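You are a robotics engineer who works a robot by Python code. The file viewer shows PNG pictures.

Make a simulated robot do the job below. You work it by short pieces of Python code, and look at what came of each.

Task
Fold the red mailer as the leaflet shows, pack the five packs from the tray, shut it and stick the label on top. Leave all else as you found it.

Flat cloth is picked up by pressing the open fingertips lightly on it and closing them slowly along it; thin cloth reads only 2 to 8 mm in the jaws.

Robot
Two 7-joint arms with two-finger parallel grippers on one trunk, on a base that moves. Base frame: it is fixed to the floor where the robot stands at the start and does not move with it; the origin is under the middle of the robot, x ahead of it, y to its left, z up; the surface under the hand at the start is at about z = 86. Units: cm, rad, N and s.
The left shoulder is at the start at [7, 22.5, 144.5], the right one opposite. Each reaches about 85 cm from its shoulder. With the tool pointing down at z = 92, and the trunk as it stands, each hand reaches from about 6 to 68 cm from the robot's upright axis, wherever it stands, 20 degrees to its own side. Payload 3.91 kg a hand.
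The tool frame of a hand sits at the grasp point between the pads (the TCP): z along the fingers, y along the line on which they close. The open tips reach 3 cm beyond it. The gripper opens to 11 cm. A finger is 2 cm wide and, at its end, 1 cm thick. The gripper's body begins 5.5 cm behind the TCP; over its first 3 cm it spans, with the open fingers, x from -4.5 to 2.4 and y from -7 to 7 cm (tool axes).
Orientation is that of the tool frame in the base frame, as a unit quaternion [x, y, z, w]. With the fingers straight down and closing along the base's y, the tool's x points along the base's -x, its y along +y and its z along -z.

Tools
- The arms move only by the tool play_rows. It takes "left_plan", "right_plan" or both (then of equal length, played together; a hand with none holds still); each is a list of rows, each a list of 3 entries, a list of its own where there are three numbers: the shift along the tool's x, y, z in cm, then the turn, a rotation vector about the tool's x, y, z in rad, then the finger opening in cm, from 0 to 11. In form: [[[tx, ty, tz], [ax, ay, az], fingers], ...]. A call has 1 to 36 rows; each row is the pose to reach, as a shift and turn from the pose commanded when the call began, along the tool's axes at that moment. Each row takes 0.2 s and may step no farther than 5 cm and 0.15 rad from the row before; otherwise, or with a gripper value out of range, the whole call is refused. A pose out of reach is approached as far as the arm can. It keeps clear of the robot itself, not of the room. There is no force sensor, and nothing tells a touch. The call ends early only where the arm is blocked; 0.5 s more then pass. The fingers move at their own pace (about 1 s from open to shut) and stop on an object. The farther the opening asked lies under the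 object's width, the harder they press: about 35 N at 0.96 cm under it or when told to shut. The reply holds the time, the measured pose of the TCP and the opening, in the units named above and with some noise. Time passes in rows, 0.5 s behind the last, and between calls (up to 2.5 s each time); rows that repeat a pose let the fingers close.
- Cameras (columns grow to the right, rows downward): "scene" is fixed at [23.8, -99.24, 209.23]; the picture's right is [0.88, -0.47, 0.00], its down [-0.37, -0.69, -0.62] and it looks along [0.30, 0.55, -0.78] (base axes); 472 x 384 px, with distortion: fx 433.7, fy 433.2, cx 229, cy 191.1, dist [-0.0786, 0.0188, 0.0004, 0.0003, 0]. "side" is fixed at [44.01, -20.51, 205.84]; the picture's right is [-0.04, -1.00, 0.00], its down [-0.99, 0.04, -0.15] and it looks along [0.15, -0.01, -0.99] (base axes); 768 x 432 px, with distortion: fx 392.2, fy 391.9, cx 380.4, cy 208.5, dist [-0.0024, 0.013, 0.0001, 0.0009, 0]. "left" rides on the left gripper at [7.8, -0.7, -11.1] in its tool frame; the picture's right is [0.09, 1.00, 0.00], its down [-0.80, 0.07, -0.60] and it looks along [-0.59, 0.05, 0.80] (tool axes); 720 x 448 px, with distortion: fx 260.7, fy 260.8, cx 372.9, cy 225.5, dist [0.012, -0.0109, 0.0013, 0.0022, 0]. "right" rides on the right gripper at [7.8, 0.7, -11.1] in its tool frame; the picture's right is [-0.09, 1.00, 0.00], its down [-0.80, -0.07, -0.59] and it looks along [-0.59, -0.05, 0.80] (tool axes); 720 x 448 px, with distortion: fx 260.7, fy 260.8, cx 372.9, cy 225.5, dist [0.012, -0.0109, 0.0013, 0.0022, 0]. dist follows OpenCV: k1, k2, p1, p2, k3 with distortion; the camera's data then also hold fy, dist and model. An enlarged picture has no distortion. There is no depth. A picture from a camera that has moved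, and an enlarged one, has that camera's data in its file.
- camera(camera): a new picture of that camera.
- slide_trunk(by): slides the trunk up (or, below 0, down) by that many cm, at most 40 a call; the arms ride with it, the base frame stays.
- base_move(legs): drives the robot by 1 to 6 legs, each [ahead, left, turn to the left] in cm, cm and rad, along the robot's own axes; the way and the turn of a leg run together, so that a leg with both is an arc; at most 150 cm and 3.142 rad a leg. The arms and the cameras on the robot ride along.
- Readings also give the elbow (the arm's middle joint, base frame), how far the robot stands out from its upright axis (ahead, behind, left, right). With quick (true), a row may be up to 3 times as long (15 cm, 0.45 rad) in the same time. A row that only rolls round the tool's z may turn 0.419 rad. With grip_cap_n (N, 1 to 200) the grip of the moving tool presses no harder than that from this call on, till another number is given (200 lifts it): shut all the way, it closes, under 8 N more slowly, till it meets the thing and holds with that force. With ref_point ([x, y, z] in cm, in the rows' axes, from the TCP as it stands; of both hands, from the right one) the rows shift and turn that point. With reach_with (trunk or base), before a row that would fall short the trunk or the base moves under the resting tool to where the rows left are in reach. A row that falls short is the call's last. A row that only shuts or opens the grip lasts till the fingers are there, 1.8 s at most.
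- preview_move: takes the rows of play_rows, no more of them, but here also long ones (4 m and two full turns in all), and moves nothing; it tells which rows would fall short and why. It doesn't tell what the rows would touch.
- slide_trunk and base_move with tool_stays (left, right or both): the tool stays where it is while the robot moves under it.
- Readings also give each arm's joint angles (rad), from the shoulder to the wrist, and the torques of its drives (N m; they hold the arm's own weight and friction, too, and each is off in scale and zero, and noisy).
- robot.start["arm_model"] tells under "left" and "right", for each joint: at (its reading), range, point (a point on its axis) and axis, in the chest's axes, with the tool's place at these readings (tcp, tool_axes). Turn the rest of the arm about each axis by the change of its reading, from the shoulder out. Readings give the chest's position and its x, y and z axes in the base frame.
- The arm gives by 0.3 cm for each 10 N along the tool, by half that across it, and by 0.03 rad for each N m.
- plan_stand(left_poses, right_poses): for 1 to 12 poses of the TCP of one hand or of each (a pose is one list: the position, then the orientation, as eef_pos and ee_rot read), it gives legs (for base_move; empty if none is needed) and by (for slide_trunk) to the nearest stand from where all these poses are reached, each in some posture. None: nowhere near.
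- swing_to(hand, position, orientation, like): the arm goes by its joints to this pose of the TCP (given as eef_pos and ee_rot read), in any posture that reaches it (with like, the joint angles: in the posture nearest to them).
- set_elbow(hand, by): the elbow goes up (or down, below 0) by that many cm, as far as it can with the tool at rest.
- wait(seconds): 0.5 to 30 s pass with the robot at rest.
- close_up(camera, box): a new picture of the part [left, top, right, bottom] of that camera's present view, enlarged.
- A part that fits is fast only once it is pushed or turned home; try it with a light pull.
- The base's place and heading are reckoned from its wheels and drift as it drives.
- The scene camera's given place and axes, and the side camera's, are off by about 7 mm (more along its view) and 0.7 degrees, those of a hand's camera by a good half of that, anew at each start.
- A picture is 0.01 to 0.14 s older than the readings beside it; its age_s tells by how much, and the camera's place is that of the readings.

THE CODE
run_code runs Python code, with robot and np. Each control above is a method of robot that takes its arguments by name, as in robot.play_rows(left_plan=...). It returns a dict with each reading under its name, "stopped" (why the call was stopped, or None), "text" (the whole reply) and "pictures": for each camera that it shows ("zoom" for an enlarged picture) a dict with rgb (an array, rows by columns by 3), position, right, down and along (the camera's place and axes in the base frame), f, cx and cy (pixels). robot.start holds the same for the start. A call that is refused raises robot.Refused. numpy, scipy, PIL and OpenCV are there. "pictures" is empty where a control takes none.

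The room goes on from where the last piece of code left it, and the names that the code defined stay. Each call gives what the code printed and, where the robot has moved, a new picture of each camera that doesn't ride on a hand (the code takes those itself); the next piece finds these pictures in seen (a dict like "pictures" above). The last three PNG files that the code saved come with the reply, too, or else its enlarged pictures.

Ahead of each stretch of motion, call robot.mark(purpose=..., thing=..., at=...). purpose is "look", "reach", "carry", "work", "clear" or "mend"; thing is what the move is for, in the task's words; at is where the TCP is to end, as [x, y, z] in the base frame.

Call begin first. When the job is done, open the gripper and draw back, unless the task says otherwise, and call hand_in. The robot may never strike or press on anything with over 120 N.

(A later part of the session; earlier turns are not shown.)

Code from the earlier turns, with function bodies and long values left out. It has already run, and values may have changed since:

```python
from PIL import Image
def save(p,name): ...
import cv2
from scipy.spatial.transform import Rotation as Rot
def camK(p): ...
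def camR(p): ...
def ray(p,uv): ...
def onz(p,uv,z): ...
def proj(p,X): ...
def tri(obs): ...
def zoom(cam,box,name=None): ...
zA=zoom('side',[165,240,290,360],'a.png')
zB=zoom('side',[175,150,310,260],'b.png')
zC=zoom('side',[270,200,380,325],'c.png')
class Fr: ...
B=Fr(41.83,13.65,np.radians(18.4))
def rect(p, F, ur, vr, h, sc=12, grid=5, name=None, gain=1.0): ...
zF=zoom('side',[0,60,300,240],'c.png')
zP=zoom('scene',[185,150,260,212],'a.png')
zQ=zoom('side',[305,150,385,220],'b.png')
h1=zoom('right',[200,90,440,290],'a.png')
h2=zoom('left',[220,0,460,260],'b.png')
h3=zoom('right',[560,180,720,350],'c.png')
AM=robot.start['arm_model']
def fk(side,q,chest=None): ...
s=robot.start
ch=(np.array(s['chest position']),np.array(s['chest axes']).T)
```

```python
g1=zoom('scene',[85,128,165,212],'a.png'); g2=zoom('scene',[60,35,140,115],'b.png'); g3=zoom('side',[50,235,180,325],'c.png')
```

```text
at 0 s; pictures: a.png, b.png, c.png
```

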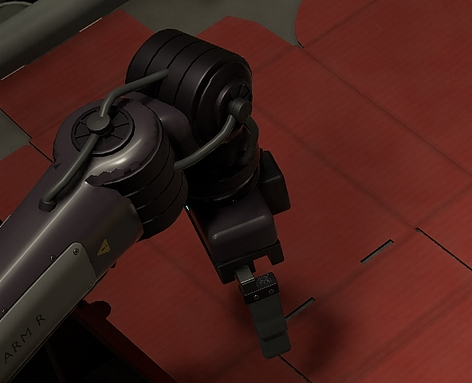

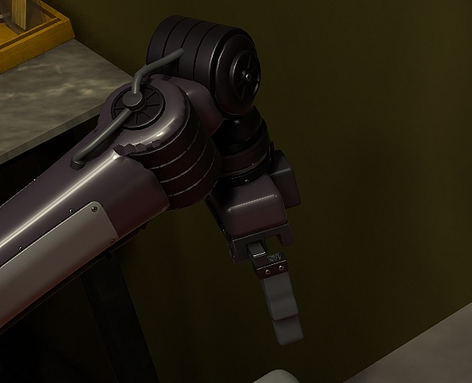

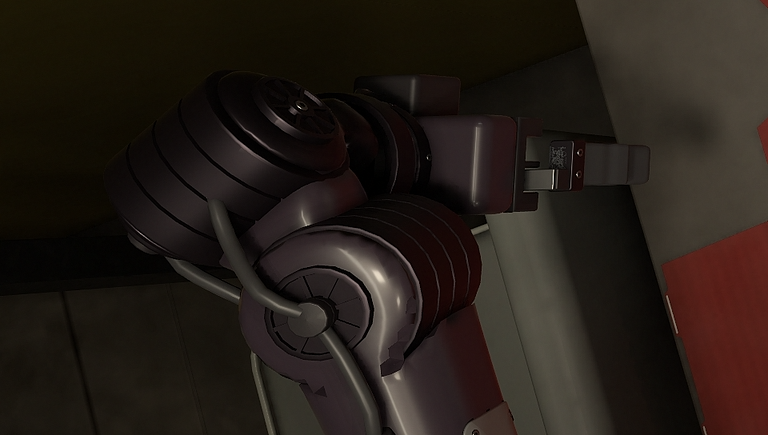

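```python
from scipy.spatial.transform import Slerp
from scipy.optimize import least_squares
def ori(yaw,tilt,roll=0.):
    # tool axes (columns) in box frame. yaw: heading the fingers lean toward (0=+u, 90=+v); tilt from straight down; roll about tool z
    D=np.array([[-1,0,0],[0,1,0],[0,0,-1.]]).T
    return Rot.from_euler('z',yaw,degrees=True).as_matrix()@Rot.from_euler('y',-tilt,degrees=True).as_matrix()@D@Rot.from_euler('z',roll,degrees=True).as_matrix()
def lean(yaw,tilt,spin=0.):
    # hand first spun about vertical by spin (ccw from above), then leaned so the fingers point toward heading yaw
    D=np.array([[-1,0,0],[0,1,0],[0,0,-1.]]).T
    ax=np.array([np.sin(np.radians(yaw)),-np.cos(np.radians(yaw)),0])
    return Rot.from_rotvec(ax*np.radians(tilt)).as_matrix()@Rot.from_euler('z',spin,degrees=True).as_matrix()@D
def ik(side,P,R,chest,q0=None,w=0.02):
    m=AM[side]; lo,hi=np.array(m['range']).T; mid=(lo+hi)/2; half=(hi-lo)/2
    q0=np.array(m['at']) if q0 is None else np.array(q0)
    def f(q):
        T,A,_,_=fk(side,q,chest)
        return np.concatenate([T-P,20*Rot.from_matrix(A@R.T).as_rotvec(),w*(q-q0),0.05*((q-mid)/half)**5])
    r=least_squares(f,np.clip(q0,lo+0.03,hi-0.03),bounds=(lo+0.02,hi-0.02),max_nfev=60)
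    e=f(r.x); return r.x,np.linalg.norm(e[:6]),np.min(np.minimum(r.x-lo,hi-r.x))
def chest_at(x,y,th,z=144.5):
    Rz=Rot.from_euler('z',th).as_matrix(); return (np.array([x,y,z])+Rz@np.array([0.3,0.2,0]),Rz)
C=Fr(*B.w([-7,13.5,0])[:2],B.th)
print(lean(0,45).round(2),lean(-90,55).round(2))
tests={'left':[('scoop',(24.5,15,-1.5),lean(-90,55,0)),('scoop y75',(24.5,15,-1.5),lean(-70,55,0)),('scoop sp90',(24.5,15,-1.5),lean(-90,55,90)),('scoop sp-90',(24.5,15,-1.5),lean(-90,55,-90)),('lid top',(0,13,13),lean(-90,55,0)),('lid top90',(0,13,13),lean(-90,55,90)),('lid top-90',(0,13,13),lean(-90,55,-90)),
 ('front scoop',(-13,9,-1.5),lean(-45,50,-45)),('front top',(-5,9,5),lean(-45,50,-45)),('ear',(10,17,3),lean(-90,45,0)),('hold',(0,0,0),lean(0,0,0)),('side scoop',(-6,24,-1.5),lean(0,45,0))],
 'right':[('press',(4,-13.5,0),lean(0,45)),('hold',(-3,0,0),lean(0,45)),('side scoop',(-6,-24,-1.5),lean(0,45,0)),('ear',(10,-17,3),lean(90,45,0)),('pinch',(0,-12,2),lean(0,0))]}
for nm,(ru,rv,rth,z) in {'asis':(-37,-13.3,-B.th,144.5),'rot':(-37,-13.3,0,144.5),'ctr':(-40,0,0,144.5),'ctr low':(-42,0,0,134.5)}.items():
    W=C.w([ru,rv,0]); chs=chest_at(W[0],W[1],B.th+rth,z); print(nm)
    for sd in tests:
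        for n,tip,R in tests[sd]:
            Rw=C.R@R; P=C.w(tip)-3*Rw[:,2]; q,e,mg=ik(sd,P,Rw,chs); print('  ',sd,n,'err %.2f marg %.2f'%(e,mg),q.round(2))
```

```text
[[-0.71  0.    0.71]
 [ 0.    1.    0.  ]
 [-0.71  0.   -0.71]] [[-1.    0.    0.  ]
 [-0.    0.57 -0.82]
 [-0.   -0.82 -0.57]]
asis
   left scoop err 4.77 marg 0.09 [ 0.64  0.52  1.43  0.12  0.   -1.39 -0.85]
   left scoop y75 err 1.64 marg 0.09 [ 0.59  0.52  1.68  0.12  0.   -1.29 -1.1 ]
   left scoop sp90 err 4.77 marg 0.09 [ 0.64  0.52  1.43  0.12  0.   -1.39  0.72]
   left scoop sp-90 err 4.77 marg 0.09 [ 0.64  0.52  1.43  0.12  0.   -1.39 -2.42]
   left lid top err 7.71 marg 0.02 [ 0.42 -0.38  1.58  1.79 -0.   -1.99 -1.06]
   left lid top90 err 7.71 marg 0.02 [ 0.42 -0.38  1.58  1.79 -0.   -1.99  0.51]
   left lid top-90 err 7.71 marg 0.02 [ 0.42 -0.38  1.58  1.79 -0.   -1.99 -2.63]
   left front scoop err 0.00 marg 0.02 [ 0.61 -0.23  2.55  1.63  0.02 -1.86 -2.94]
   left front top err 0.00 marg 0.08 [ 0.84 -0.3   2.48  1.87 -0.17 -1.89 -2.62]
   left ear err 0.00 marg 0.10 [ 0.41  0.07  1.35  1.08  0.25 -1.91 -1.14]
   left hold err 0.00 marg 0.30 [-0.41 -0.11  0.03  1.81  0.45 -1.38 -0.19]
   left side scoop err 2.05 marg 0.02 [ 0.76  0.11  2.55  1.61  0.68 -1.58 -2.98]
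   right press err 0.00 marg 0.44 [ 0.14  0.03 -1.38  1.21  0.7  -0.66  0.49]
   right hold err 0.00 marg 0.10 [ 0.14 -0.3  -1.79  0.84  0.89 -0.8   0.73]
   right side scoop err 0.00 marg 0.76 [-0.23  0.36 -1.09  1.56  0.63 -0.43  0.3 ]
   right ear err 0.00 marg 0.16 [ 0.59 -0.24  0.11  0.42 -1.01 -0.98  0.62]
   right pinch err 0.00 marg 0.21 [ 0.17 -0.19 -0.88  1.2  -0.14 -1.46  0.71]
rot
   left scoop err 7.39 marg 0.09 [ 0.82  0.24  1.13  0.12  0.   -1.26 -0.77]
   left scoop y75 err 4.08 marg 0.09 [ 0.77  0.24  1.35  0.12  0.   -1.15 -1.01]
   left scoop sp90 err 7.39 marg 0.09 [ 0.82  0.24  1.13  0.12  0.   -1.26  0.8 ]
   left scoop sp-90 err 7.39 marg 0.09 [ 0.82  0.24  1.13  0.12  0.   -1.26 -2.34]
   left lid top err 6.16 marg 0.02 [ 0.3  -0.38  1.01  1.59  0.26 -1.99 -1.07]
   left lid top90 err 6.16 marg 0.02 [ 0.3  -0.38  1.01  1.59  0.26 -1.99  0.5 ]
   left lid top-90 err 6.15 marg 0.02 [ 0.3  -0.38  1.01  1.59  0.26 -1.99 -2.64]
   left front scoop err 0.00 marg 0.02 [ 0.69 -0.38  2.53  1.58 -0.88 -1.77 -2.22]
   left front top err 5.94 marg 0.02 [-0.   -0.38  0.72  1.7   1.45 -1.99 -2.98]
   left ear err 0.00 marg 0.23 [ 0.57 -0.    0.94  0.82  0.55 -1.78 -1.3 ]
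   left hold err 0.00 marg 0.38 [-0.18 -0.03 -0.34  1.6   0.57 -1.42 -0.23]
   left side scoop err 0.60 marg 0.02 [ 1.   -0.09  2.55  1.64  0.45 -1.4  -2.98]
   right press err 0.00 marg 0.58 [ 0.21  0.26 -1.47  1.37  0.88 -0.84  0.72]
   right hold err 0.00 marg 0.25 [ 0.28 -0.15 -1.82  1.    1.03 -1.04  0.89]
   right side scoop err 0.00 marg 0.62 [-0.35  0.45 -1.02  1.63  0.84 -0.43  0.43]
   right ear err 0.00 marg 0.17 [ 0.33 -0.19  0.53  0.9  -1.29 -1.17  0.79]
   right pinch err 0.00 marg 0.39 [ 0.01 -0.01 -0.67  1.48  0.   -1.5   0.67]
ctr
   left scoop err 6.94 marg 0.09 [ 0.84  0.06  1.1   0.12  0.   -1.13 -0.66]
   left scoop y75 err 3.52 marg 0.09 [ 0.8   0.05  1.31  0.12  0.   -0.99 -0.93]
   left scoop sp90 err 6.94 marg 0.09 [ 0.84  0.06  1.1   0.12  0.   -1.13  0.91]
   left scoop sp-90 err 6.95 marg 0.09 [ 0.84  0.06  1.1   0.12  0.   -1.13 -2.23]
   left lid top err 4.28 marg 0.02 [ 0.11 -0.38  0.38  1.61  1.03 -1.99 -1.33]
   left lid top90 err 4.28 marg 0.02 [ 0.11 -0.38  0.38  1.61  1.03 -1.99  0.24]
   left lid top-90 err 4.28 marg 0.02 [ 0.11 -0.38  0.38  1.6   1.03 -1.99 -2.9 ]
   left front scoop err 0.00 marg 0.30 [-0.72 -0.1   0.17  1.65 -0.75 -0.24 -0.51]
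   left front top err 0.00 marg 0.35 [-0.6  -0.05  0.13  1.83 -0.78 -0.44 -0.28]
   left ear err 0.00 marg 0.15 [ 0.59 -0.25  0.87  0.89  0.77 -1.63 -1.35]
   left hold err 0.00 marg 0.27 [ 0.05 -0.13 -0.61  1.31  0.48 -1.41  0.15]
   left side scoop err 0.00 marg 0.44 [-0.71  0.1  -0.04  1.73  0.03 -0.24  0.1 ]
   right press err 0.00 marg 0.82 [-0.17  0.42 -0.8   1.58  0.52 -0.56  0.49]
   right hold err 0.00 marg 0.46 [ 0.08  0.25 -1.43  1.41  1.01 -0.75  0.57]
   right side scoop err 0.00 marg 0.66 [-0.49  0.69 -0.68  1.71  0.51 -0.35  0.64]
   right ear err 0.00 marg 0.24 [ 0.53 -0.16  1.08  0.82 -0.94 -1.61  0.14]
   right pinch err 0.00 marg 0.44 [-0.1   0.04 -0.29  1.6  -0.12 -1.5   0.41]
ctr low
   left scoop err 3.73 marg 0.09 [ 0.97  0.08  1.06  0.12  0.   -1.31 -0.55]
   left scoop y75 err 0.00 marg 0.23 [ 0.91  0.01  1.22  0.27 -0.01 -1.23 -0.78]
   left scoop sp90 err 3.73 marg 0.09 [ 0.97  0.08  1.06  0.12  0.   -1.31  1.02]
   left scoop sp-90 err 3.74 marg 0.09 [ 0.97  0.08  1.06  0.12  0.   -1.31 -2.12]
   left lid top err 7.05 marg 0.02 [ 0.01 -0.38  0.15  1.97  0.93 -1.99 -0.95]
   left lid top90 err 7.05 marg 0.02 [ 0.01 -0.38  0.15  1.97  0.93 -1.99  0.62]
   left lid top-90 err 7.05 marg 0.02 [ 0.01 -0.38  0.15  1.97  0.93 -1.99 -2.52]
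   left front scoop err 9.76 marg 0.02 [-0.35 -0.38  0.13  2.01  1.45 -1.99 -2.65]
   left front top err 0.00 marg 0.37 [-0.61  0.15  0.06  2.14 -0.82 -0.57  0.11]
   left ear err 0.00 marg 0.07 [ 0.5  -0.27  0.59  1.22  0.74 -1.93 -1.1 ]
   left hold err 0.00 marg 0.29 [ 0.17 -0.04 -0.73  1.54  0.6  -1.72  0.13]
   left side scoop err 0.00 marg 0.34 [-0.81  0.11 -0.    2.08  0.01 -0.49  0.11]
   right press err 0.00 marg 0.62 [-0.12  0.55 -0.82  1.89  0.56 -0.84  0.47]
   right hold err 0.00 marg 0.42 [ 0.78  0.33 -2.1   1.76  1.04 -1.38  1.04]
   right side scoop err 0.00 marg 0.44 [-0.54  0.92 -0.65  2.07  0.54 -0.59  0.68]
   right ear err 0.00 marg 0.09 [ 0.5  -0.31  0.65  1.26  0.55 -1.92 -0.96]
   right pinch err 0.00 marg 0.23 [-0.03  0.02 -0.31  1.81  0.07 -1.78  0.25]
at 0 s; pictures: none, as the robot has not moved
```

```python
def ik_all(side,P,R,chest,n=12,seed=0):
    rng=np.random.default_rng(seed); lo,hi=np.array(AM[side]['range']).T; out=[]
    for i in range(n):
        q0=lo+(hi-lo)*(0.15+0.7*rng.random(7)); q0[5]=-abs(q0[5]); q0[0]=min(q0[0],1.2)
        q,e,mg=ik(side,P,R,chest,q0,w=0.003)
        if e<0.1: out.append((mg,q))
    out.sort(key=lambda t:-t[0]); return out
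import time
t=time.time()
for nm,(ru,rv,rth,z) in {'asis':(-37,-13.3,-B.th,144.5),'asis low':(-37,-13.3,-B.th,137),'ctr':(-38,0,0,144.5),'ctr low':(-38,0,0,137)}.items():
    W=C.w([ru,rv,0]); chs=chest_at(W[0],W[1],B.th+rth,z); print(nm)
    for n,tip,R in [('scoop45',(24,15,-2),lean(-90,45,-90)),('scoop-70',(24,15,-2),lean(-70,45,-70)),('lid top45',(0,14,13),lean(-90,45,-90)),('lid top30',(4,14,13),lean(-90,30,-90))]:
        Rw=C.R@R; P=C.w(tip)-3*Rw[:,2]; o=ik_all('left',P,Rw,chs,n=6)
        print('  ',n,[(round(m,2),q.round(2).tolist(),C.l(fk('left',q,chs)[2][3]).round(0).tolist()) for m,q in o[:2]])
print(time.time()-t)
```

```text
asis
   scoop45 []
   scoop-70 [(np.float64(0.21), [0.63, 0.7, -1.64, 0.24, -0.01, 1.05, 0.9], [-4.0, 18.0, 39.0]), (np.float64(0.21), [0.63, 0.7, -1.64, 0.24, -0.01, 1.05, 0.9], [-4.0, 18.0, 39.0])]
   lid top45 [(np.float64(0.73), [0.2, 1.73, -1.33, 1.78, -0.1, 0.68, 0.5], [-14.0, 34.0, 61.0]), (np.float64(0.27), [-0.88, 0.98, 0.51, 1.66, -1.19, 0.38, -0.06], [-26.0, 34.0, 47.0])]
   lid top30 [(np.float64(0.66), [0.44, 1.71, -1.29, 1.85, -0.48, 0.38, 0.49], [-14.0, 34.0, 61.0]), (np.float64(0.65), [-0.03, 1.75, -0.9, 1.86, -0.37, 0.4, 0.55], [-13.0, 34.0, 62.0])]
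asis low
   scoop45 [(np.float64(0.38), [0.9, 0.83, -1.93, 0.42, -0.22, 1.24, 0.63], [-1.0, 21.0, 37.0]), (np.float64(0.38), [0.9, 0.83, -1.93, 0.41, -0.22, 1.24, 0.63], [-1.0, 21.0, 37.0])]
   scoop-70 [(np.float64(0.81), [0.62, 1.08, -1.29, 0.85, -0.48, 0.77, 0.56], [-6.0, 27.0, 39.0]), (np.float64(0.77), [0.57, 1.05, -1.12, 0.8, -0.64, 0.73, 0.42], [-6.0, 27.0, 38.0])]
   lid top45 [(np.float64(0.55), [0.38, 1.95, -1.39, 1.97, -0.19, 0.73, 0.53], [-17.0, 34.0, 60.0]), (np.float64(0.13), [-1.03, 0.94, 0.82, 1.85, -1.34, 0.41, 0.05], [-28.0, 34.0, 41.0])]
   lid top30 [(np.float64(0.49), [0.3, 1.93, -1.08, 2.02, -0.47, 0.47, 0.6], [-16.0, 34.0, 60.0]), (np.float64(0.14), [-0.95, 1.09, 0.79, 1.93, -1.32, 0.17, 0.27], [-24.0, 35.0, 43.0])]
ctr
   scoop45 []
   scoop-70 []
   lid top45 [(np.float64(0.73), [0.75, 1.13, -1.38, 1.79, -0.7, 0.28, 0.48], [-21.0, 49.0, 48.0]), (np.float64(0.34), [0.19, 0.92, -0.57, 1.72, -1.12, 0.08, 0.26], [-26.0, 46.0, 40.0])]
   lid top30 [(np.float64(0.5), [0.87, 0.98, -1.33, 1.74, -0.96, 0.01, 0.58], [-17.0, 46.0, 47.0]), (np.float64(0.3), [0.57, 0.89, -0.91, 1.7, -1.16, -0.12, 0.47], [-19.0, 45.0, 42.0])]
ctr low
   scoop45 []
   scoop-70 [(np.float64(0.62), [0.98, 0.46, -1.56, 0.65, -0.59, 0.57, 0.6], [-8.0, 34.0, 36.0]), (np.float64(0.49), [0.93, 0.4, -1.27, 0.52, -0.82, 0.46, 0.32], [-8.0, 32.0, 35.0])]
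   lid top45 [(np.float64(0.54), [0.88, 1.25, -1.35, 1.97, -0.78, 0.3, 0.62], [-22.0, 50.0, 44.0]), (np.float64(0.37), [0.32, 1.09, -0.62, 1.93, -1.1, 0.17, 0.49], [-25.0, 49.0, 38.0])]
   lid top30 [(np.float64(0.29), [0.84, 1.02, -1.08, 1.88, -1.18, 0.01, 0.69], [-18.0, 47.0, 40.0]), (np.float64(0.26), [0.8, 1.01, -1.03, 1.88, -1.2, -0.0, 0.68], [-18.0, 47.0, 40.0])]
21.168347120285034
at 0 s; pictures: none, as the robot has not moved
```

```python
CMD={}; LAST={}
def sync(r,sides=('left','right')):
    for sd in sides:
        CMD[sd]=[np.array(r[sd+'_eef_pos'],float),Rot.from_quat(r[sd+'_ee_rot']).as_matrix(),CMD.get(sd,[0,0,11.])[2]]
sync(robot.start); LAST['r']=robot.start
def W(F,tip,R,g=None,v=3.5,w=0.13):
    # waypoint given by fingertip centre in frame F
    Rw=F.R@R; return dict(P=F.w(tip)-3*Rw[:,2],R=Rw,g=g,v=v,w=w)
def relrow(sd,P,R,g,base=None):
    P0,R0,_=base or CMD[sd]
    return [(R0.T@(P-P0)).round(4).tolist(),Rot.from_matrix(R0.T@R).as_rotvec().round(5).tolist(),float(np.clip(g,0,11))]
def sample(sd,wps,start=None,ease=True):
    # time-parametrised poses through the waypoints (straight between them), 0.2 s apart
    P0,R0,g0=start or CMD[sd]; Ps=[P0];Rs=[R0];gs=[g0];ts=[0.]
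    for w in wps:
        g=gs[-1] if w['g'] is None else w['g']
        d=np.linalg.norm(w['P']-Ps[-1]); a=np.linalg.norm(Rot.from_matrix(Rs[-1].T@w['R']).as_rotvec())
        ts.append(ts[-1]+max(d/w['v'],a/w['w'],w.get('n',0),1e-3)); Ps.append(w['P']);Rs.append(w['R']);gs.append(g)
    T=ts[-1]; ts=np.array(ts); Ps=np.array(Ps); sl=Slerp(ts,Rot.from_matrix(Rs))
    if ease and T>3:
        n=int(np.ceil(T+1)); st=np.ones(n); st[0]=st[-1]=0.5
    else:
        n=max(1,int(np.ceil(T-1e-6))); st=np.ones(n)
    tt=np.clip(np.cumsum(st)/st.sum()*T,0,T)
    return [(np.array([np.interp(t,ts,Ps[:,k]) for k in range(3)]),sl(t).as_matrix(),float(np.interp(t,ts,gs))) for t in tt]
def preview(left=None,right=None):
    a={}; n=max(len(left or []),len(right or []))
    for sd,wps in (('left',left),('right',right)):
        if wps:
            rows=[relrow(sd,w['P'],w['R'],CMD[sd][2] if w['g'] is None else w['g']) for w in wps]
            a[sd+'_plan']=rows+[rows[-1]]*(n-len(rows))
    r=robot.preview_move(**a); print(r['text']); return r
def tipof(r,sd,F):
    R=Rot.from_quat(r[sd+'_ee_rot']).as_matrix(); return F.l(np.array(r[sd+'_eef_pos'])+3*R[:,2])
def report(r,F=None):
    F=F or C
    for sd in ('left','right'):
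        P=np.array(r[sd+'_eef_pos']); R=Rot.from_quat(r[sd+'_ee_rot']).as_matrix()
        print(sd,'tip',tipof(r,sd,F).round(2),'dev',((P-CMD[sd][0])@F.R).round(2),'drot',(Rot.from_matrix(R@CMD[sd][1].T).as_rotvec()@F.R).round(3),'g',r[sd+'_gripper_width'],'elbow',F.l(r[sd+'_elbow']).round(0),'\n    q',r[sd+'_joint angles'],'tau',r[sd+'_joint torques'])
    print('t',r['t'],'stopped',r['stopped'],'chest z',r['chest position'][2],'base',r['robot x, y, heading'])
def play(left=None,right=None,dl=0,dr=0,quiet=False,**kw):
    S={}
    for sd,wps,d in (('left',left,dl),('right',right,dr)):
        if wps: S[sd]=[tuple(CMD[sd])]*d+(sample(sd,wps) if isinstance(wps[0],dict) else list(wps))
    n=max(len(s) for s in S.values())
    for sd in S: S[sd]+= [S[sd][-1]]*(n-len(S[sd]))
    nc=int(np.ceil(n/36)); k=int(np.ceil(n/nc))
    for i in range(0,n,k):
        a={sd+'_plan':[relrow(sd,*p) for p in S[sd][i:i+k]] for sd in S}
        r=robot.play_rows(**a,**kw); LAST['r']=r
        for sd in S: CMD[sd]=list(S[sd][min(i+k,n)-1])
        if r['stopped']:
            print('STOPPED',r['text']); report(r); sync(r,list(S)); return r
    if not quiet: report(r)
    return r
def mark(p,t,at): robot.mark(purpose=p,thing=t,at=[round(float(x),1) for x in (at['P'] if isinstance(at,dict) else at)])
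for du in (-7,-4):
    C=Fr(*B.w([du,13.5,0])[:2],B.th); RH=lean(0,45)
    print('du',du)
    preview(right=[W(B,(-2,0,4),RH),W(B,(-2,0,0.7),RH),W(C,(-2,0,0.7),RH),W(C,(-2,0,9),RH),W(C,(-18,-5,2),RH),W(C,(-13,-5,-3),RH),W(C,(-8,-5,5),RH),W(C,(-4,-5,5),RH)])
    for yaw,tl in ((-90,45),(-75,45),(-75,50)):
        RL=lean(yaw,tl,yaw); print(yaw,tl)
        preview(left=[W(C,(23,24,6),RL),W(C,(24.5,15.6,-3.9),RL),W(C,(24,15,1),RL),W(C,(18,13,10),RL),W(C,(8,13,14.5),RL),W(C,(1,13,12.5),RL)])
```

```text
du -7
right hand would fall short: row 3, 4, 5, 6, 7 (row 3: the arm would meet the robot's body; short by 5.7 cm and 0.0 rad; another posture of the arm reaches the last pose; with reach_with the robot looks for a place from which the rows are in reach)
-90 45
left hand would fall short: row 1, 2, 3, 5, 6 (row 1: the arm is stretched; short by 1.1 cm and 0.087 rad; another posture of the arm reaches the last pose; with reach_with the robot looks for a place from which the rows are in reach)
-75 45
left hand would fall short: row 2, 5, 6 (row 2: the arm is stretched; short by 7.2 cm and 0.0 rad; another posture of the arm reaches the last pose; with reach_with the robot looks for a place from which the rows are in reach)
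-75 50
left hand would fall short: row 2, 5, 6 (row 2: the arm is stretched; short by 13.1 cm and 0.0 rad; another posture of the arm reaches the last pose; with reach_with the robot looks for a place from which the rows are in reach)
du -4
right hand would fall short: row 3, 4, 5, 6 (row 3: the arm would meet the robot's body; short by 6.9 cm and 0.0 rad; another posture of the arm reaches the last pose; with reach_with the robot looks for a place from which the rows are in reach)
-90 45
left hand would fall short: row 1, 2, 3, 5, 6 (row 1: joint 4 at its end (1 is at the shoulder); short by 2.3 cm and 0.175 rad; another posture of the arm reaches the last pose; with reach_with the robot looks for a place from which the rows are in reach)
-75 45
left hand would fall short: row 1, 2, 3, 5, 6 (row 1: the arm is stretched; short by 0.6 cm and 0.035 rad; another posture of the arm reaches the last pose; with reach_with the robot looks for a place from which the rows are in reach)
-75 50
left hand would fall short: row 1, 2, 3, 5, 6 (row 1: the arm is stretched; short by 1.2 cm and 0.087 rad; another posture of the arm reaches the last pose; with reach_with the robot looks for a place from which the rows are in reach)
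at 0 s; pictures: scene, side
```

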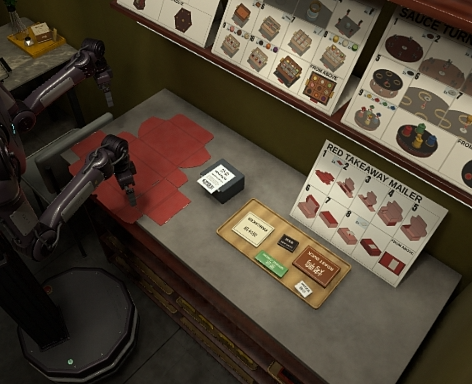

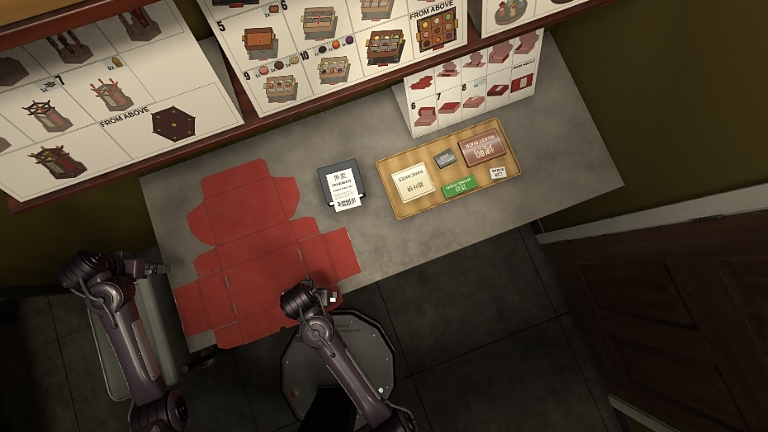

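```python
def virt(wps,stand,F):
    # stand=(u,v,heading deg rel. to F, dz): express targets as they would be seen from that stand
    r=LAST['r']; x0,y0,t0=r['robot x, y, heading']; S=F.w([stand[0],stand[1],0]); th=F.th+np.radians(stand[2])
    Rz=Rot.from_euler('z',t0-th).as_matrix(); out=[]
    for w in wps:
        w=dict(w); w['P']=np.array([x0,y0,-stand[3]])+Rz@(w['P']-np.array([S[0],S[1],0])); w['R']=Rz@w['R']; out.append(w)
    return out
def pv(sd,wps,stand=None,F=None):
    if stand is not None: wps=virt(wps,stand,F or C)
    r=robot.preview_move(**{sd+'_plan':[relrow(sd,w['P'],w['R'],CMD[sd][2] if w['g'] is None else w['g']) for w in wps]})
    return r['text'].split('; with reach_with')[0].replace(' hand would fall short','').replace('(1 is at the shoulder)','')
C=Fr(*B.w([-7,13.5,0])[:2],B.th); RH=lean(0,45)
rp=[W(C,(5,-13.5,4),RH),W(C,(5,-13.5,0.7),RH),W(C,(-2,0,0.7),RH),W(C,(-2,0,9),RH),W(C,(-18,-5,2),RH),W(C,(-13,-5,-3),RH),W(C,(-8,-5,5),RH),W(C,(-4,-5,5),RH)]
def lp(yaw,tl,spin=None):
    RL=lean(yaw,tl,yaw if spin is None else spin)
    return [W(C,(15,24,10),RL),W(C,(23,22,3),RL),W(C,(24.5,15.6,-3.9),RL),W(C,(24,15,1),RL),W(C,(18,13,10),RL),W(C,(8,13,14.5),RL),W(C,(1,13,12.5),RL)]
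for st in [(-40,0,0,0),(-40,0,0,-10),(-40,0,-15,-10),(-40,-5,-10,-10),(-40,5,-15,-10)]:
    print(st); print('  ',pv('right',rp,st))
    for a in ((-90,45),(-70,45),(-60,50)): print('  ',a,pv('left',lp(*a),st))
```

```text
(-40, 0, 0, 0)
   every row is in reach
   (-90, 45) left: row 2, 3, 4, 5, 6, 7 (row 2: the arm is stretched; short by 4.6 cm and 0.0 rad; another posture of the arm reaches the last pose
   (-70, 45) left: row 1, 3, 4 (row 1: the arm would meet the robot's body; short by 7.5 cm and 0.559 rad; another posture of the arm reaches the last pose
   (-60, 50) left: row 1, 2, 3, 4, 5, 6, 7 (row 1: the arm would meet the robot's body; short by 9.7 cm and 0.681 rad; another posture of the arm reaches the last pose
(-40, 0, 0, -10)
   every row is in reach
   (-90, 45) left: row 1, 3, 6, 7 (row 1: joint 6 at its end ; short by 2.5 cm and 0.244 rad; another posture of the arm reaches the last pose
   (-70, 45) left: row 5, 6, 7 (row 5: the arm would meet the robot's body; short by 10.6 cm and 0.0 rad; another posture of the arm reaches the last pose
   (-60, 50) left: row 4, 5, 6, 7 (row 4: the arm would meet the robot's body; short by 1.2 cm and 0.0 rad; another posture of the arm reaches the last pose
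(-40, 0, -15, -10)
   every row is in reach
   (-90, 45) left: row 1, 2, 5, 6, 7 (row 1: joint 6 at its end ; short by 1.3 cm and 0.419 rad; another posture of the arm reaches the last pose
   (-70, 45) left: row 1, 5, 6, 7 (row 1: the arm would meet the robot's body; short by 0.3 cm and 0.087 rad; another posture of the arm reaches the last pose
   (-60, 50) left: row 1, 5, 6, 7 (row 1: the arm would meet the robot's body; short by 0.3 cm and 0.07 rad; another posture of the arm reaches the last pose
(-40, -5, -10, -10)
   every row is in reach
   (-90, 45) left: row 1, 2, 3, 5, 6, 7 (row 1: joint 6 at its end ; short by 1.5 cm and 0.436 rad; another posture of the arm reaches the last pose
   (-70, 45) left: row 1, 5, 6, 7 (row 1: joint 6 at its end ; short by 0.3 cm and 0.07 rad; another posture of the arm reaches the last pose
   (-60, 50) left: row 5, 6, 7 (row 5: the arm would meet the robot's body; short by 8.4 cm and 0.0 rad; another posture of the arm reaches the last pose
(-40, 5, -15, -10)
   every row is in reach
   (-90, 45) left: row 1, 2, 5, 6, 7 (row 1: the arm would meet the robot's body; short by 2.1 cm and 0.367 rad; another posture of the arm reaches the last pose
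   (-70, 45) left: row 1, 5, 6, 7 (row 1: the arm would meet the robot's body; short by 0.9 cm and 0.14 rad; another posture of the arm reaches the last pose
   (-60, 50) left: row 1, 5, 6, 7 (row 1: the arm would meet the robot's body; short by 1.0 cm and 0.14 rad; another posture of the arm reaches the last pose
at 0 s; pictures: scene, side
```

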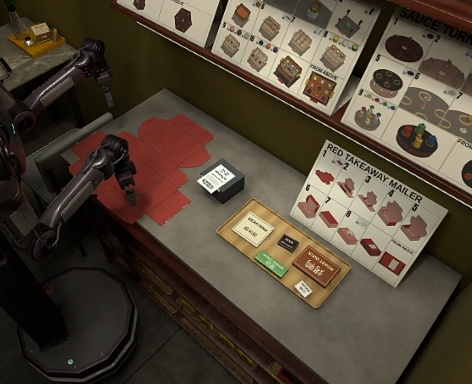

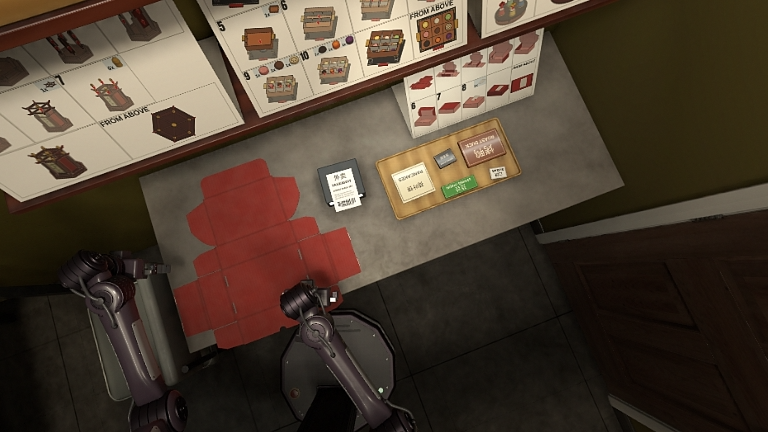

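```python
from matplotlib.path import Path as MPath
```

```text
Traceback (most recent call last):
  File "code19", line 1, in <module>
    from matplotlib.path import Path as MPath
ModuleNotFoundError: No module named 'matplotlib'
at 0 s; pictures: none, as the robot has not moved
```

```python
def polypts(poly,step=0.7):
    poly=np.array(poly,float); out=[]
    for a,b in zip(poly,np.roll(poly,-1,0)):
        n=max(1,int(np.linalg.norm(b-a)/0.3)); out+= [a+(b-a)*i/n for i in range(n)]
    lo,hi=poly.min(0),poly.max(0)
    for x in np.arange(lo[0]+step/2,hi[0],step):
        for y in np.arange(lo[1]+step/2,hi[1],step):
            if cv2.pointPolygonTest(poly.astype('float32'),(float(x),float(y)),False)>0: out.append([x,y])
    out=np.array(out); return np.c_[out,np.full(len(out),0.1)]
def mir(p): return [(u,-v) for u,v in p]
PAN={'base':([(-7.85,-12.1),(7.85,-12.1),(7.85,12.1),(-7.85,12.1)],None,None,None),
 'front':([(-7.85,-12),(-15,-12),(-15,12),(-7.85,12)],'base',(-7.85,0),(0,1)),
 'back':([(7.85,-12),(15.2,-12),(15.2,12),(7.85,12)],'base',(7.85,0),(0,-1)),
 'lid':([(15.2,-11.2),(30.5,-11.2),(30.5,11.2),(15.2,11.2)],'back',(15.2,0),(0,-1)),
 'tuck':([(30.5,-10.7),(35.3,-10.7),(36.6,-10.1),(37.1,-8.9),(37.1,8.9),(36.6,10.1),(35.3,10.7),(30.5,10.7)],'lid',(30.5,0),(0,-1))}
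for s,sg in (('L',1),('R',-1)):
    f=(lambda p:p) if sg>0 else mir
    PAN['fear'+s]=(f([(-8.1,12),(-8.1,19.1),(-8.4,19.4),(-13.2,19.4),(-14.4,17),(-14.7,12)]),'front',(0,12*sg),(sg,0))
    PAN['bear'+s]=(f([(8.1,12),(8.1,19.1),(8.4,19.4),(13.4,19.4),(14.5,17),(14.9,12)]),'back',(0,12*sg),(sg,0))
    PAN['dust'+s]=(f([(15.4,11.2),(15.5,12.3),(16.6,14),(18.8,15.8),(21.9,17.5),(27.5,17.5),(29.8,11.2)]),'lid',(0,11.2*sg),(sg,0))
    PAN['out'+s]=(f([(-7.85,12.2),(-7.85,19.6),(7.85,19.6),(7.85,12.2)]),'base',(0,12.2*sg),(sg,0))
    PAN['br'+s]=(f([(-7.5,19.6),(-7.5,20.2),(7.5,20.2),(7.5,19.6)]),'out'+s,(0,19.6*sg),(sg,0))
    PAN['in'+s]=(f([(-7.5,20.2),(-7.2,27.3),(-5.4,27.3),(-5.4,27.7),(-2.9,27.7),(-2.9,27.3),(2.9,27.3),(2.9,27.7),(5.4,27.7),(5.4,27.3),(7.2,27.3),(7.5,20.2)]),'br'+s,(0,20.2*sg),(sg,0))
PP={k:polypts(v[0]) for k,v in PAN.items()}
def panT(k,ang):
    poly,par,o,ax=PAN[k]
    if par is None: return np.eye(3),np.zeros(3)
    Rp,tp=panT(par,ang); R=Rot.from_rotvec(np.radians(ang.get(k,0))*np.array([ax[0],ax[1],0.])).as_matrix(); o=np.array([o[0],o[1],0.1])
    return Rp@R,Rp@(o-R@o)+tp
def panP(k,ang,pts=None):
    R,t=panT(k,ang); return (PP[k] if pts is None else np.asarray(pts,float))@R.T+t
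def gparts(g):
    h=g/2; P={}
    for s,n in ((1,'+'),(-1,'-')):
        P['tip'+n]=((-1,1),sorted((s*h,s*(h+1.0))),(1,3)); P['fin'+n]=((-1,1),sorted((s*h,s*(h+1.5))),(-3.2,1)); P['car'+n]=((-1.3,1.3),sorted((s*h,s*(h+1.5))),(-5.5,-3.2))
    P['body']=((-2.4,2.4),(-6.8,6.8),(-12,-5.5)); P['box']=((-4.6,-2.4),(-3,3),(-12.5,-7.3)); P['cam']=((2.4,10),(-3,3),(-14,-9)); P['wrist']=((-4.5,4.5),(-4.5,4.5),(-15,-12)); P['drum']=((-5.8,5.8),(-5.8,5.8),(-24,-14.5))
    return P
def clear(F,P,R,g,ang,keys=None,top=4,extra=None):
    out=[]
    clouds={k:F.w(panP(k,ang)) for k in (keys or PAN)}
    if extra: clouds.update(extra)
    for k,X in clouds.items():
        X=(X-P)@R
        for n,b in gparts(g).items():
            b=np.array(b,float); d=np.abs(X-b.mean(1))-(b[:,1]-b[:,0])/2
            s=np.linalg.norm(np.maximum(d,0),axis=1)+np.minimum(d.max(1),0); out.append((round(float(s.min()),1),k,n))
    out.sort(); return out[:top]
def overlay(p,F,ang,name=None,keys=None,sc=1,gain=1.3):
    im=np.clip(np.asarray(p['rgb']).astype(float)*gain,0,255).astype('uint8')
    if sc!=1: im=cv2.resize(im,None,fx=sc,fy=sc,interpolation=cv2.INTER_CUBIC)
    for k in (keys or PAN):
        poly=np.array(PAN[k][0],float); pts=np.concatenate([np.linspace(a,b,6) for a,b in zip(poly,np.roll(poly,-1,0))]); X=F.w(panP(k,ang,np.c_[pts,np.full(len(pts),0.15)]))
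        if ((X-p['position'])@p['along']).min()<1: continue
        uv=(proj(p,X)+0.5)*sc-0.5
        if np.abs(uv).max()<1e4: cv2.polylines(im,[(uv*8).astype('int32')],True,(0,255,255),1,cv2.LINE_AA,3)
    if name: Image.fromarray(im).save(name)
    return im
def lidpath():
    out=[W(C,(22,22.5,3),lean(-75,45,-80),0),W(C,(24,15.7,-3.7),lean(-75,45,-80),0),W(C,(24,15.5,0.9),lean(-75,45,-80),0)]
    for ps,vv,yw in ((15,13.8,-77),(30,13,-80),(50,13,-85),(70,13,-90),(90,13,-90),(105,13,-90),(118,13,-90)):
        r=np.interp(ps,[0,50],[16,14.5]); out.append(W(C,(7.85+r*np.cos(np.radians(ps)),vv,r*np.sin(np.radians(ps))),lean(yw,45,min(yw,-80)),0))
    return out
for st in [(-39,0,-10,-10),(-38,0,-18.4,-10),(-38,-3,-18.4,-10),(-38,0,-10,-14),(-38,0,0,-12)]:
    S=C.w([st[0],st[1],0]); chs=chest_at(S[0],S[1],C.th+np.radians(st[2]),144.5+st[3]); q=np.array([0.7,1.0,-1.3,1.0,-0.5,0.6,0.5]); print(st)
    for w in lidpath()[:2]+lidpath()[4::2]+lidpath()[-1:]:
        q,e,mg=ik('left',w['P'],w['R'],chs,q); print('   err %.2f mg %.2f'%(e,mg),q.round(2),C.l(fk('left',q,chs)[2][3]).round(0))
for w in lidpath():
    for a in np.arange(0,140,1.):
        c=clear(C,w['P'],w['R'],0,{'back':a},keys=['lid','dustL','tuck'],top=1)
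        tipl=C.l(w['P']+3*w['R'][:,2])
        if c[0][0]>0 and a>np.degrees(np.arctan2(tipl[2],tipl[0]-7.85)): break
    print(tipl.round(1),a,clear(C,w['P'],w['R'],0,{'back':a}))
```

```text
(-39, 0, -10, -10)
   err 0.00 mg 0.72 [ 0.93  1.   -1.37  1.05 -0.75  0.6   0.43] [-10.  42.  38.]
   err 0.00 mg 0.73 [ 0.91  0.71 -1.42  0.77 -0.66  0.59  0.42] [-6. 36. 34.]
   err 0.00 mg 0.66 [ 0.98  0.98 -1.32  1.29 -0.81  0.43  0.63] [-9. 42. 39.]
   err 0.00 mg 0.58 [ 1.04  1.21 -1.32  1.66 -0.89  0.46  0.64] [-13.  46.  43.]
   err 0.00 mg 0.51 [ 0.94  1.45 -1.35  2.01 -0.73  0.38  0.73] [-18.  49.  46.]
   err 0.00 mg 0.43 [ 0.87  1.5  -1.36  2.09 -0.65  0.34  0.71] [-20.  50.  46.]
(-38, 0, -18.4, -10)
   err 0.00 mg 0.90 [ 0.7   1.27 -1.25  1.26 -0.57  0.61  0.55] [-8. 44. 41.]
   err 0.00 mg 0.93 [ 0.72  0.99 -1.3   1.03 -0.53  0.55  0.52] [-5. 38. 35.]
   err 0.00 mg 0.79 [ 0.78  1.25 -1.21  1.48 -0.67  0.44  0.71] [-8. 43. 41.]
   err 0.00 mg 0.70 [ 0.79  1.49 -1.18  1.82 -0.73  0.49  0.7 ] [-12.  46.  46.]
   err 0.00 mg 0.38 [ 0.73  1.72 -1.3   2.13 -0.51  0.41  0.76] [-16.  48.  51.]
   err 0.00 mg 0.32 [ 0.68  1.77 -1.36  2.2  -0.42  0.37  0.73] [-17.  48.  52.]
(-38, -3, -18.4, -10)
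   err 0.00 mg 0.88 [ 0.7   1.28 -1.27  1.19 -0.59  0.68  0.5 ] [-9. 41. 41.]
   err 0.00 mg 0.92 [ 0.71  1.01 -1.3   0.98 -0.54  0.61  0.48] [-5. 36. 36.]
   err 0.00 mg 0.79 [ 0.77  1.29 -1.21  1.45 -0.68  0.5   0.67] [-8. 41. 42.]
   err 0.00 mg 0.73 [ 0.78  1.54 -1.19  1.79 -0.73  0.55  0.65] [-12.  44.  47.]
   err 0.00 mg 0.42 [ 0.74  1.78 -1.34  2.1  -0.5   0.49  0.71] [-17.  45.  52.]
   err 0.00 mg 0.35 [ 0.69  1.82 -1.4   2.16 -0.41  0.45  0.68] [-18.  45.  53.]
(-38, 0, -10, -14)
   err 0.00 mg 0.67 [ 0.94  1.11 -1.31  1.22 -0.79  0.55  0.48] [-11.  44.  36.]
   err 0.00 mg 0.77 [ 0.9   0.86 -1.35  1.01 -0.7   0.49  0.47] [-7. 39. 32.]
   err 0.00 mg 0.62 [ 1.02  1.07 -1.28  1.43 -0.85  0.4   0.7 ] [-9. 43. 37.]
   err 0.00 mg 0.53 [ 1.1   1.28 -1.3   1.76 -0.93  0.47  0.71] [-13.  47.  40.]
   err 0.00 mg 0.41 [ 1.02  1.52 -1.33  2.11 -0.78  0.41  0.8 ] [-19.  50.  43.]
   err 0.00 mg 0.32 [ 0.96  1.59 -1.36  2.19 -0.7   0.37  0.78] [-21.  50.  44.]
(-38, 0, 0, -12)
   err 0.00 mg 0.63 [ 1.11  0.77 -1.49  0.96 -0.83  0.59  0.41] [-11.  42.  37.]
   err 0.00 mg 0.61 [ 1.04  0.48 -1.55  0.64 -0.72  0.62  0.41] [-7. 35. 33.]
   err 0.00 mg 0.53 [ 1.1   0.73 -1.35  1.18 -0.93  0.4   0.58] [-10.  41.  36.]
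   err 0.00 mg 0.49 [ 1.22  0.96 -1.43  1.57 -0.97  0.46  0.64] [-13.  46.  40.]
   err 0.00 mg 0.57 [ 1.14  1.2  -1.43  1.94 -0.87  0.37  0.74] [-19.  50.  42.]
   err 0.00 mg 0.48 [ 1.07  1.27 -1.43  2.03 -0.82  0.32  0.74] [-21.  51.  42.]
[22.  22.5  3. ] 12.0 [(4.2, 'dustL', 'tip-'), (4.3, 'dustL', 'tip+'), (5.9, 'dustL', 'fin-'), (6.0, 'dustL', 'fin+')]
[24.  15.7 -3.7] 0.0 [(0.2, 'dustL', 'fin-'), (0.4, 'dustL', 'fin+'), (1.6, 'dustL', 'tip+'), (1.7, 'dustL', 'tip-')]
[24.  15.5  0.9] 19.0 [(0.2, 'dustL', 'fin-'), (0.7, 'dustL', 'fin+'), (1.6, 'dustL', 'car+'), (1.6, 'dustL', 'car-')]
[22.9 13.8  4. ] 39.0 [(0.2, 'dustL', 'car-'), (0.5, 'dustL', 'body'), (1.0, 'dustL', 'fin-'), (1.1, 'dustL', 'car+')]
[20.9 13.   7.5] 73.0 [(0.3, 'dustL', 'body'), (3.4, 'dustL', 'box'), (3.5, 'dustL', 'wrist'), (5.0, 'lid', 'body')]
[17.2 13.  11.1] 68.0 [(0.1, 'dustL', 'body'), (0.3, 'dustL', 'car-'), (0.9, 'dustL', 'fin-'), (1.6, 'dustL', 'car+')]
[12.8 13.  13.6] 81.0 [(0.4, 'dustL', 'car-'), (0.6, 'dustL', 'fin-'), (1.2, 'dustL', 'body'), (1.5, 'dustL', 'tip-')]
[ 7.8 13.  14.5] 96.0 [(0.1, 'dustL', 'fin-'), (0.5, 'dustL', 'car-'), (0.5, 'dustL', 'tip-'), (1.2, 'lid', 'tip-')]
[ 4.1 13.  14. ] 110.0 [(0.1, 'dustL', 'fin-'), (0.1, 'dustL', 'tip-'), (1.0, 'dustL', 'tip+'), (1.2, 'dustL', 'car-')]
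[ 1.  13.  12.8] 123.0 [(0.1, 'dustL', 'tip-'), (0.4, 'dustL', 'fin-'), (0.9, 'dustL', 'tip+'), (1.3, 'lid', 'tip-')]
at 0 s; pictures: none, as the robot has not moved
```

```python
def lidpath(C):
    RL=lean(-90,50,-90)
    out=[W(C,(24,22.5,2.4),RL,0),W(C,(24.3,15.6,-3.4),RL,0),W(C,(24.3,15.4,0.9),RL,0)]
    for ps,vv in ((15,14.3),(30,13.8),(50,13.5),(70,13.2),(90,13),(105,13),(116,13)):
        r=np.interp(ps,[0,50],[16,14.5]); out.append(W(C,(7.85+r*np.cos(np.radians(ps)),vv,r*np.sin(np.radians(ps))),RL,0))
    return out
for w in lidpath(C):
    for a in np.arange(0,140,1.):
        c=clear(C,w['P'],w['R'],0,{'back':a},keys=['lid','dustL','tuck'],top=1)
        tipl=C.l(w['P']+3*w['R'][:,2])
        if c[0][0]>0 and a>np.degrees(np.arctan2(tipl[2],tipl[0]-7.85)): break
    print(tipl.round(1),a,clear(C,w['P'],w['R'],0,{'back':a}))
for st in [(-38,0,-18.4,-12),(-37,0,-18.4,-12)]:
    S=C.w([st[0],st[1],0]); chs=chest_at(S[0],S[1],C.th+np.radians(st[2]),144.5+st[3]); q=np.array([0.7,1.0,-1.3,1.0,-0.5,0.6,0.5]); print(st,S)
    for w in lidpath(C):
        q,e,mg=ik('left',w['P'],w['R'],chs,q); print('   err %.2f mg %.2f'%(e,mg),q.round(2),C.l(fk('left',q,chs)[2][3]).round(0))
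    print(pv('right',rp,st))
for sd,nm in (('left','a.png'),('right','b.png')):
    z=zoom(sd,[230,150,520,300]); im=np.clip(z['rgb'].astype(float)*2.2,0,255).astype('uint8')
    P,R,_=CMD[sd]
    for x in (-1,1):
        for y in (-5.5,5.5,-6.5,6.5):
            uv=proj(z,P+R@np.array([x,y,3]))[0]; cv2.circle(im,tuple(uv.round().astype(int).tolist()),2,(0,255,255),-1); print(sd,x,y,uv.round(1))
    Image.fromarray(im).save(nm); print(z['f'],z['cx'],z['cy'])
```

```text
[24.  22.5  2.4] 9.0 [(4.4, 'dustL', 'tip+'), (4.4, 'dustL', 'tip-'), (6.1, 'dustL', 'fin+'), (6.2, 'dustL', 'fin-')]
[24.3 15.6 -3.4] 0.0 [(0.5, 'dustL', 'fin+'), (0.5, 'dustL', 'fin-'), (1.4, 'dustL', 'tip+'), (1.4, 'dustL', 'tip-')]
[24.3 15.4  0.9] 15.0 [(0.1, 'dustL', 'fin-'), (0.4, 'dustL', 'fin+'), (1.3, 'dustL', 'tip-'), (1.5, 'dustL', 'tip+')]
[22.9 14.3  4. ] 31.0 [(0.2, 'dustL', 'fin-'), (0.7, 'dustL', 'car+'), (0.7, 'dustL', 'car-'), (0.8, 'dustL', 'fin+')]
[20.9 13.8  7.5] 46.0 [(0.1, 'dustL', 'fin-'), (0.2, 'dustL', 'car-'), (0.8, 'dustL', 'car+'), (1.0, 'dustL', 'fin+')]
[17.2 13.5 11.1] 65.0 [(0.3, 'dustL', 'car-'), (0.5, 'dustL', 'fin-'), (1.1, 'dustL', 'body'), (1.6, 'dustL', 'car+')]
[12.8 13.2 13.6] 80.0 [(0.2, 'dustL', 'car-'), (0.3, 'dustL', 'fin-'), (1.3, 'dustL', 'tip-'), (1.5, 'dustL', 'body')]
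[ 7.8 13.  14.5] 96.0 [(0.1, 'dustL', 'fin-'), (0.5, 'dustL', 'car-'), (0.5, 'dustL', 'tip-'), (1.3, 'lid', 'tip-')]
[ 4.1 13.  14. ] 110.0 [(0.1, 'dustL', 'fin-'), (0.1, 'dustL', 'tip-'), (1.0, 'dustL', 'tip+'), (1.2, 'dustL', 'car-')]
[ 1.5 13.  13. ] 122.0 [(0.2, 'dustL', 'tip-'), (0.5, 'dustL', 'fin-'), (1.1, 'dustL', 'tip+'), (1.5, 'lid', 'tip-')]
(-38, 0, -18.4, -12) [-5.13068252 12.25561949 86.        ]
   err 0.00 mg 0.67 [ 1.07  1.03 -1.65  0.81 -0.79  1.01  0.29] [-2. 38. 38.]
   err 0.00 mg 0.67 [ 0.94  0.85 -1.56  0.7  -0.7   0.92  0.34] [-1. 34. 34.]
   err 0.00 mg 0.69 [ 0.98  0.97 -1.49  0.91 -0.77  0.84  0.36] [-2. 37. 36.]
   err 0.00 mg 0.69 [ 0.97  1.09 -1.42  1.13 -0.78  0.74  0.44] [-4. 39. 38.]
   err 0.00 mg 0.69 [ 0.96  1.21 -1.36  1.34 -0.77  0.68  0.52] [-6. 42. 40.]
   err 0.00 mg 0.74 [ 0.93  1.38 -1.32  1.59 -0.73  0.63  0.63] [-9. 45. 42.]
   err 0.00 mg 0.69 [ 0.9   1.53 -1.31  1.82 -0.65  0.59  0.72] [-12.  47.  45.]
   err 0.00 mg 0.49 [ 0.86  1.68 -1.35  2.02 -0.54  0.55  0.77] [-16.  48.  48.]
   err 0.00 mg 0.38 [ 0.82  1.76 -1.39  2.13 -0.46  0.51  0.76] [-17.  48.  49.]
   err 0.00 mg 0.32 [ 0.77  1.8  -1.44  2.19 -0.39  0.48  0.73] [-18.  48.  50.]
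every row is in reach
(-37, 0, -18.4, -12) [-4.18180651 12.57126853 86.        ]
   err 0.00 mg 0.66 [ 1.03  1.08 -1.59  0.88 -0.81  0.97  0.28] [-2. 39. 38.]
   err 0.00 mg 0.75 [ 0.91  0.89 -1.51  0.78 -0.71  0.88  0.33] [-1. 35. 34.]
   err 0.00 mg 0.70 [ 0.94  1.01 -1.45  0.97 -0.77  0.8   0.37] [-2. 38. 37.]
   err 0.00 mg 0.70 [ 0.93  1.12 -1.38  1.18 -0.77  0.72  0.45] [-4. 40. 38.]
   err 0.00 mg 0.71 [ 0.92  1.24 -1.33  1.39 -0.76  0.67  0.53] [-6. 43. 40.]
   err 0.00 mg 0.76 [ 0.89  1.41 -1.29  1.64 -0.7   0.62  0.64] [-9. 45. 43.]
   err 0.00 mg 0.65 [ 0.86  1.56 -1.29  1.86 -0.62  0.58  0.73] [-12.  47.  46.]
   err 0.00 mg 0.46 [ 0.83  1.7  -1.34  2.05 -0.52  0.54  0.77] [-15.  48.  48.]
   err 0.00 mg 0.35 [ 0.79  1.79 -1.39  2.16 -0.43  0.51  0.76] [-17.  48.  50.]
   err 0.00 mg 0.30 [ 0.75  1.83 -1.44  2.22 -0.36  0.47  0.72] [-18.  48.  51.]
every row is in reach
left -1 -5.5 [135.9 160.7]
left -1 5.5 [565.6 193. ]
left -1 -6.5 [ 95.3 157.6]
left -1 6.5 [603.2 195.8]
left 1 -5.5 [126.2  86.5]
left 1 5.5 [588.8 124.1]
left 1 -6.5 [82.4 82.9]
left 1 6.5 [629.1 127.3]
648.8 356.2 226.5
right -1 -5.5 [152.4 189. ]
right -1 5.5 [576.7 156.7]
right -1 -6.5 [115.2 191.8]
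right -1 6.5 [616.7 153.6]
right 1 -5.5 [129.9 120.7]
right 1 5.5 [586.2  83.3]
right 1 -6.5 [ 90. 124.]
right 1 6.5 [629.4  79.8]
648.8 356.2 226.5
at 0 s; pictures: scene, side, a.png, b.png
```

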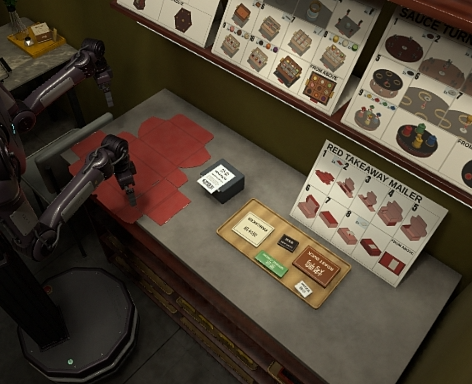

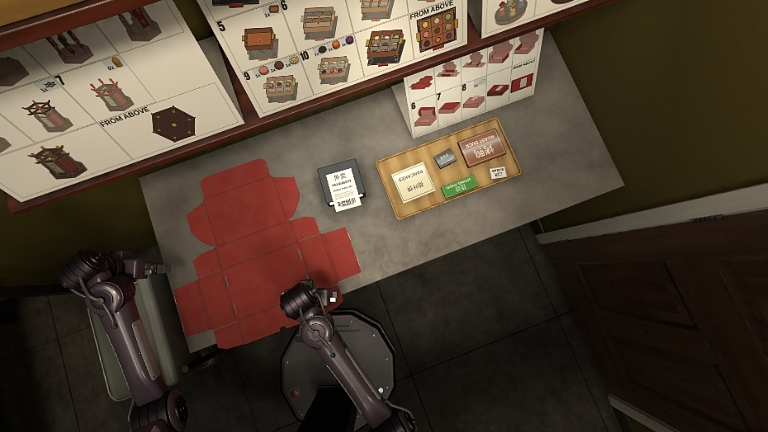

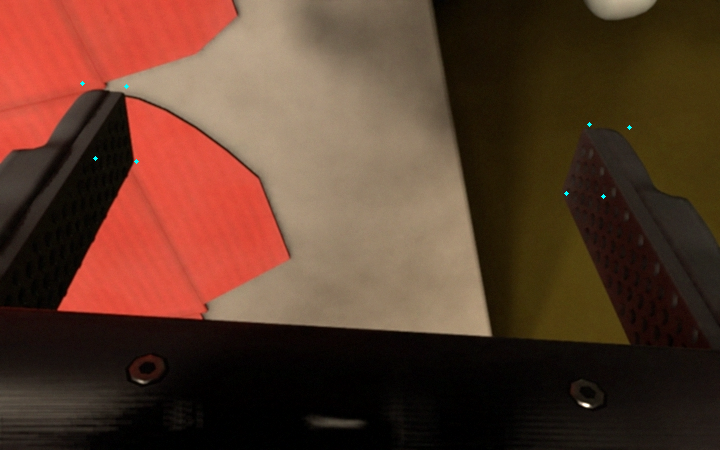

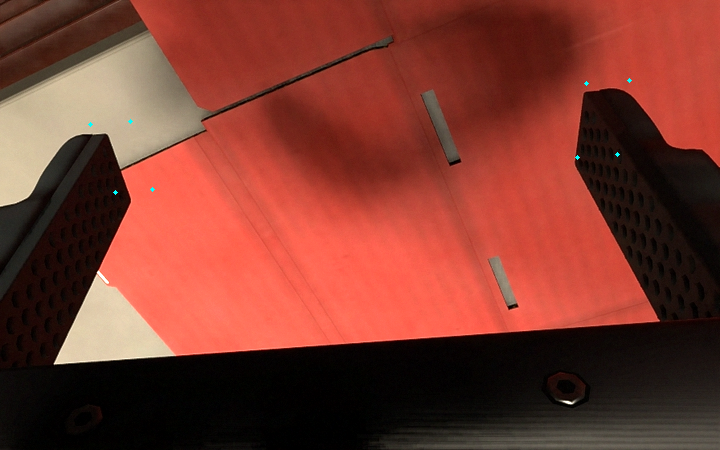

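```python
mark('reach','red mailer',B.w([-2,0,3]))
r=robot.base_move(legs=[[-4.5,12.5,0]]); print(r['text'])
r=robot.slide_trunk(by=-12,tool_stays='both'); print(r['text']); LAST['r']=r; sync(r)
def chest_of(r): return (np.array(r['chest position']),np.array(r['chest axes']).T)
w=W(C,(21,26,9),lean(-90,50,-90))
q,e,mg=ik('left',w['P'],w['R'],chest_of(r),[1.0,1.2,-1.5,1.1,-0.75,0.9,0.35]); print(q.round(2),e,mg)
q0=np.array(r['left_joint angles'])
for t in np.linspace(0,1,8):
    T,A,pts,_=fk('left',q0+(q-q0)*t,chest_of(r)); print(B.l(T+3*A[:,2]).round(1),B.l(pts[5]).round(1),B.l(pts[3]).round(1))
```

```text
t: 1.9
left_eef_pos: [41.37, 54.4, 104.33]
left_ee_rot: [0.0, 1.0, -0.002, -0.001]
left_gripper_width: 10.99
left_joint angles: [0.161, 0.173, 0.312, 1.632, 0.408, -1.862, -0.731]
left_joint torques: [10.11, 4.75, 0.3, 8.36, 0.01, -0.03, 0.0]
left_elbow: [9.35, 40.64, 115.6]
right_eef_pos: [32.97, 11.0, 97.07]
right_ee_rot: [-0.001, 1.0, -0.002, -0.001]
right_gripper_width: 11.0
right_joint angles: [-0.035, 0.028, -0.611, 1.721, 0.023, -1.676, 0.588]
right_joint torques: [9.34, -3.9, 0.1, 6.95, -0.19, -0.09, -0.17]
right_elbow: [3.19, -9.76, 114.36]
trunk travel left (down, up): [-94.0, 0.0]
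robot x, y, heading: [-4.42, 12.31, -0.004]
stands out: [51.1, 26.5, 49.0, 28.8]
chest position: [-4.15, 12.9, 144.43]
chest axes: [[1.0, 0.0003, -0.0024], [-0.0004, 1.0, -0.0027], [0.0024, 0.0027, 1.0]]
t: 2.5
left_eef_pos: [41.39, 54.36, 104.21]
left_ee_rot: [0.0, 1.0, -0.001, -0.001]
left_gripper_width: 10.99
left_joint angles: [0.161, 0.173, 0.314, 1.632, 0.408, -1.861, -0.731]
left_joint torques: [9.58, 4.91, 0.4, 8.42, -0.02, 0.03, 0.02]
left_elbow: [9.35, 40.64, 115.6]
left hand out of reach, approached as far as the arm can: row 1
right_eef_pos: [33.07, 10.83, 97.06]
right_ee_rot: [0.0, 1.0, -0.001, -0.001]
right_gripper_width: 11.0
right_joint angles: [-0.035, 0.028, -0.609, 1.721, 0.023, -1.676, 0.588]
right_joint torques: [10.07, -4.29, 0.11, 7.09, -0.13, -0.14, -0.16]
right_elbow: [3.19, -9.76, 114.36]
trunk travel left (down, up): [-94.0, 0.0]
robot x, y, heading: [-4.42, 12.3, -0.004]
stands out: [51.1, 26.5, 49.0, 28.9]
chest position: [-4.13, 12.56, 144.47]
chest axes: [[1.0, 0.0, -0.0028], [0.0, 1.0, -0.0016], [0.0028, 0.0016, 1.0]]
[ 0.91  1.03 -1.65  0.73 -0.67  1.08  0.26] 5.355012001750465e-05 0.6983729479365728
[12.1 38.7 15.5] [12.  38.7 37.5] [-22.6  36.   29.7]
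[24.4 35.5 17.8] [15.8 30.8 37.5] [-18.9  37.9  31.4]
[33.  28.1 20.4] [17.2 25.3 35.4] [-15.7  39.9  33.5]
[35.8 20.1 19.7] [17.5 23.5 31.4] [-13.1  42.   36. ]
[33.3 16.3 15.2] [17.5 26.3 26.7] [-11.2  44.3  38.8]
[27.5 19.3  9.6] [17.2 33.5 22.9] [-10.   46.7  41.8]
[20.6 28.2  6.8] [16.3 44.  21.5] [-9.6 49.1 44.8]
[14.  39.5  9. ] [14.  56.4 23.1] [-10.1  51.7  47.7]
at 2 s; pictures: scene, side
```

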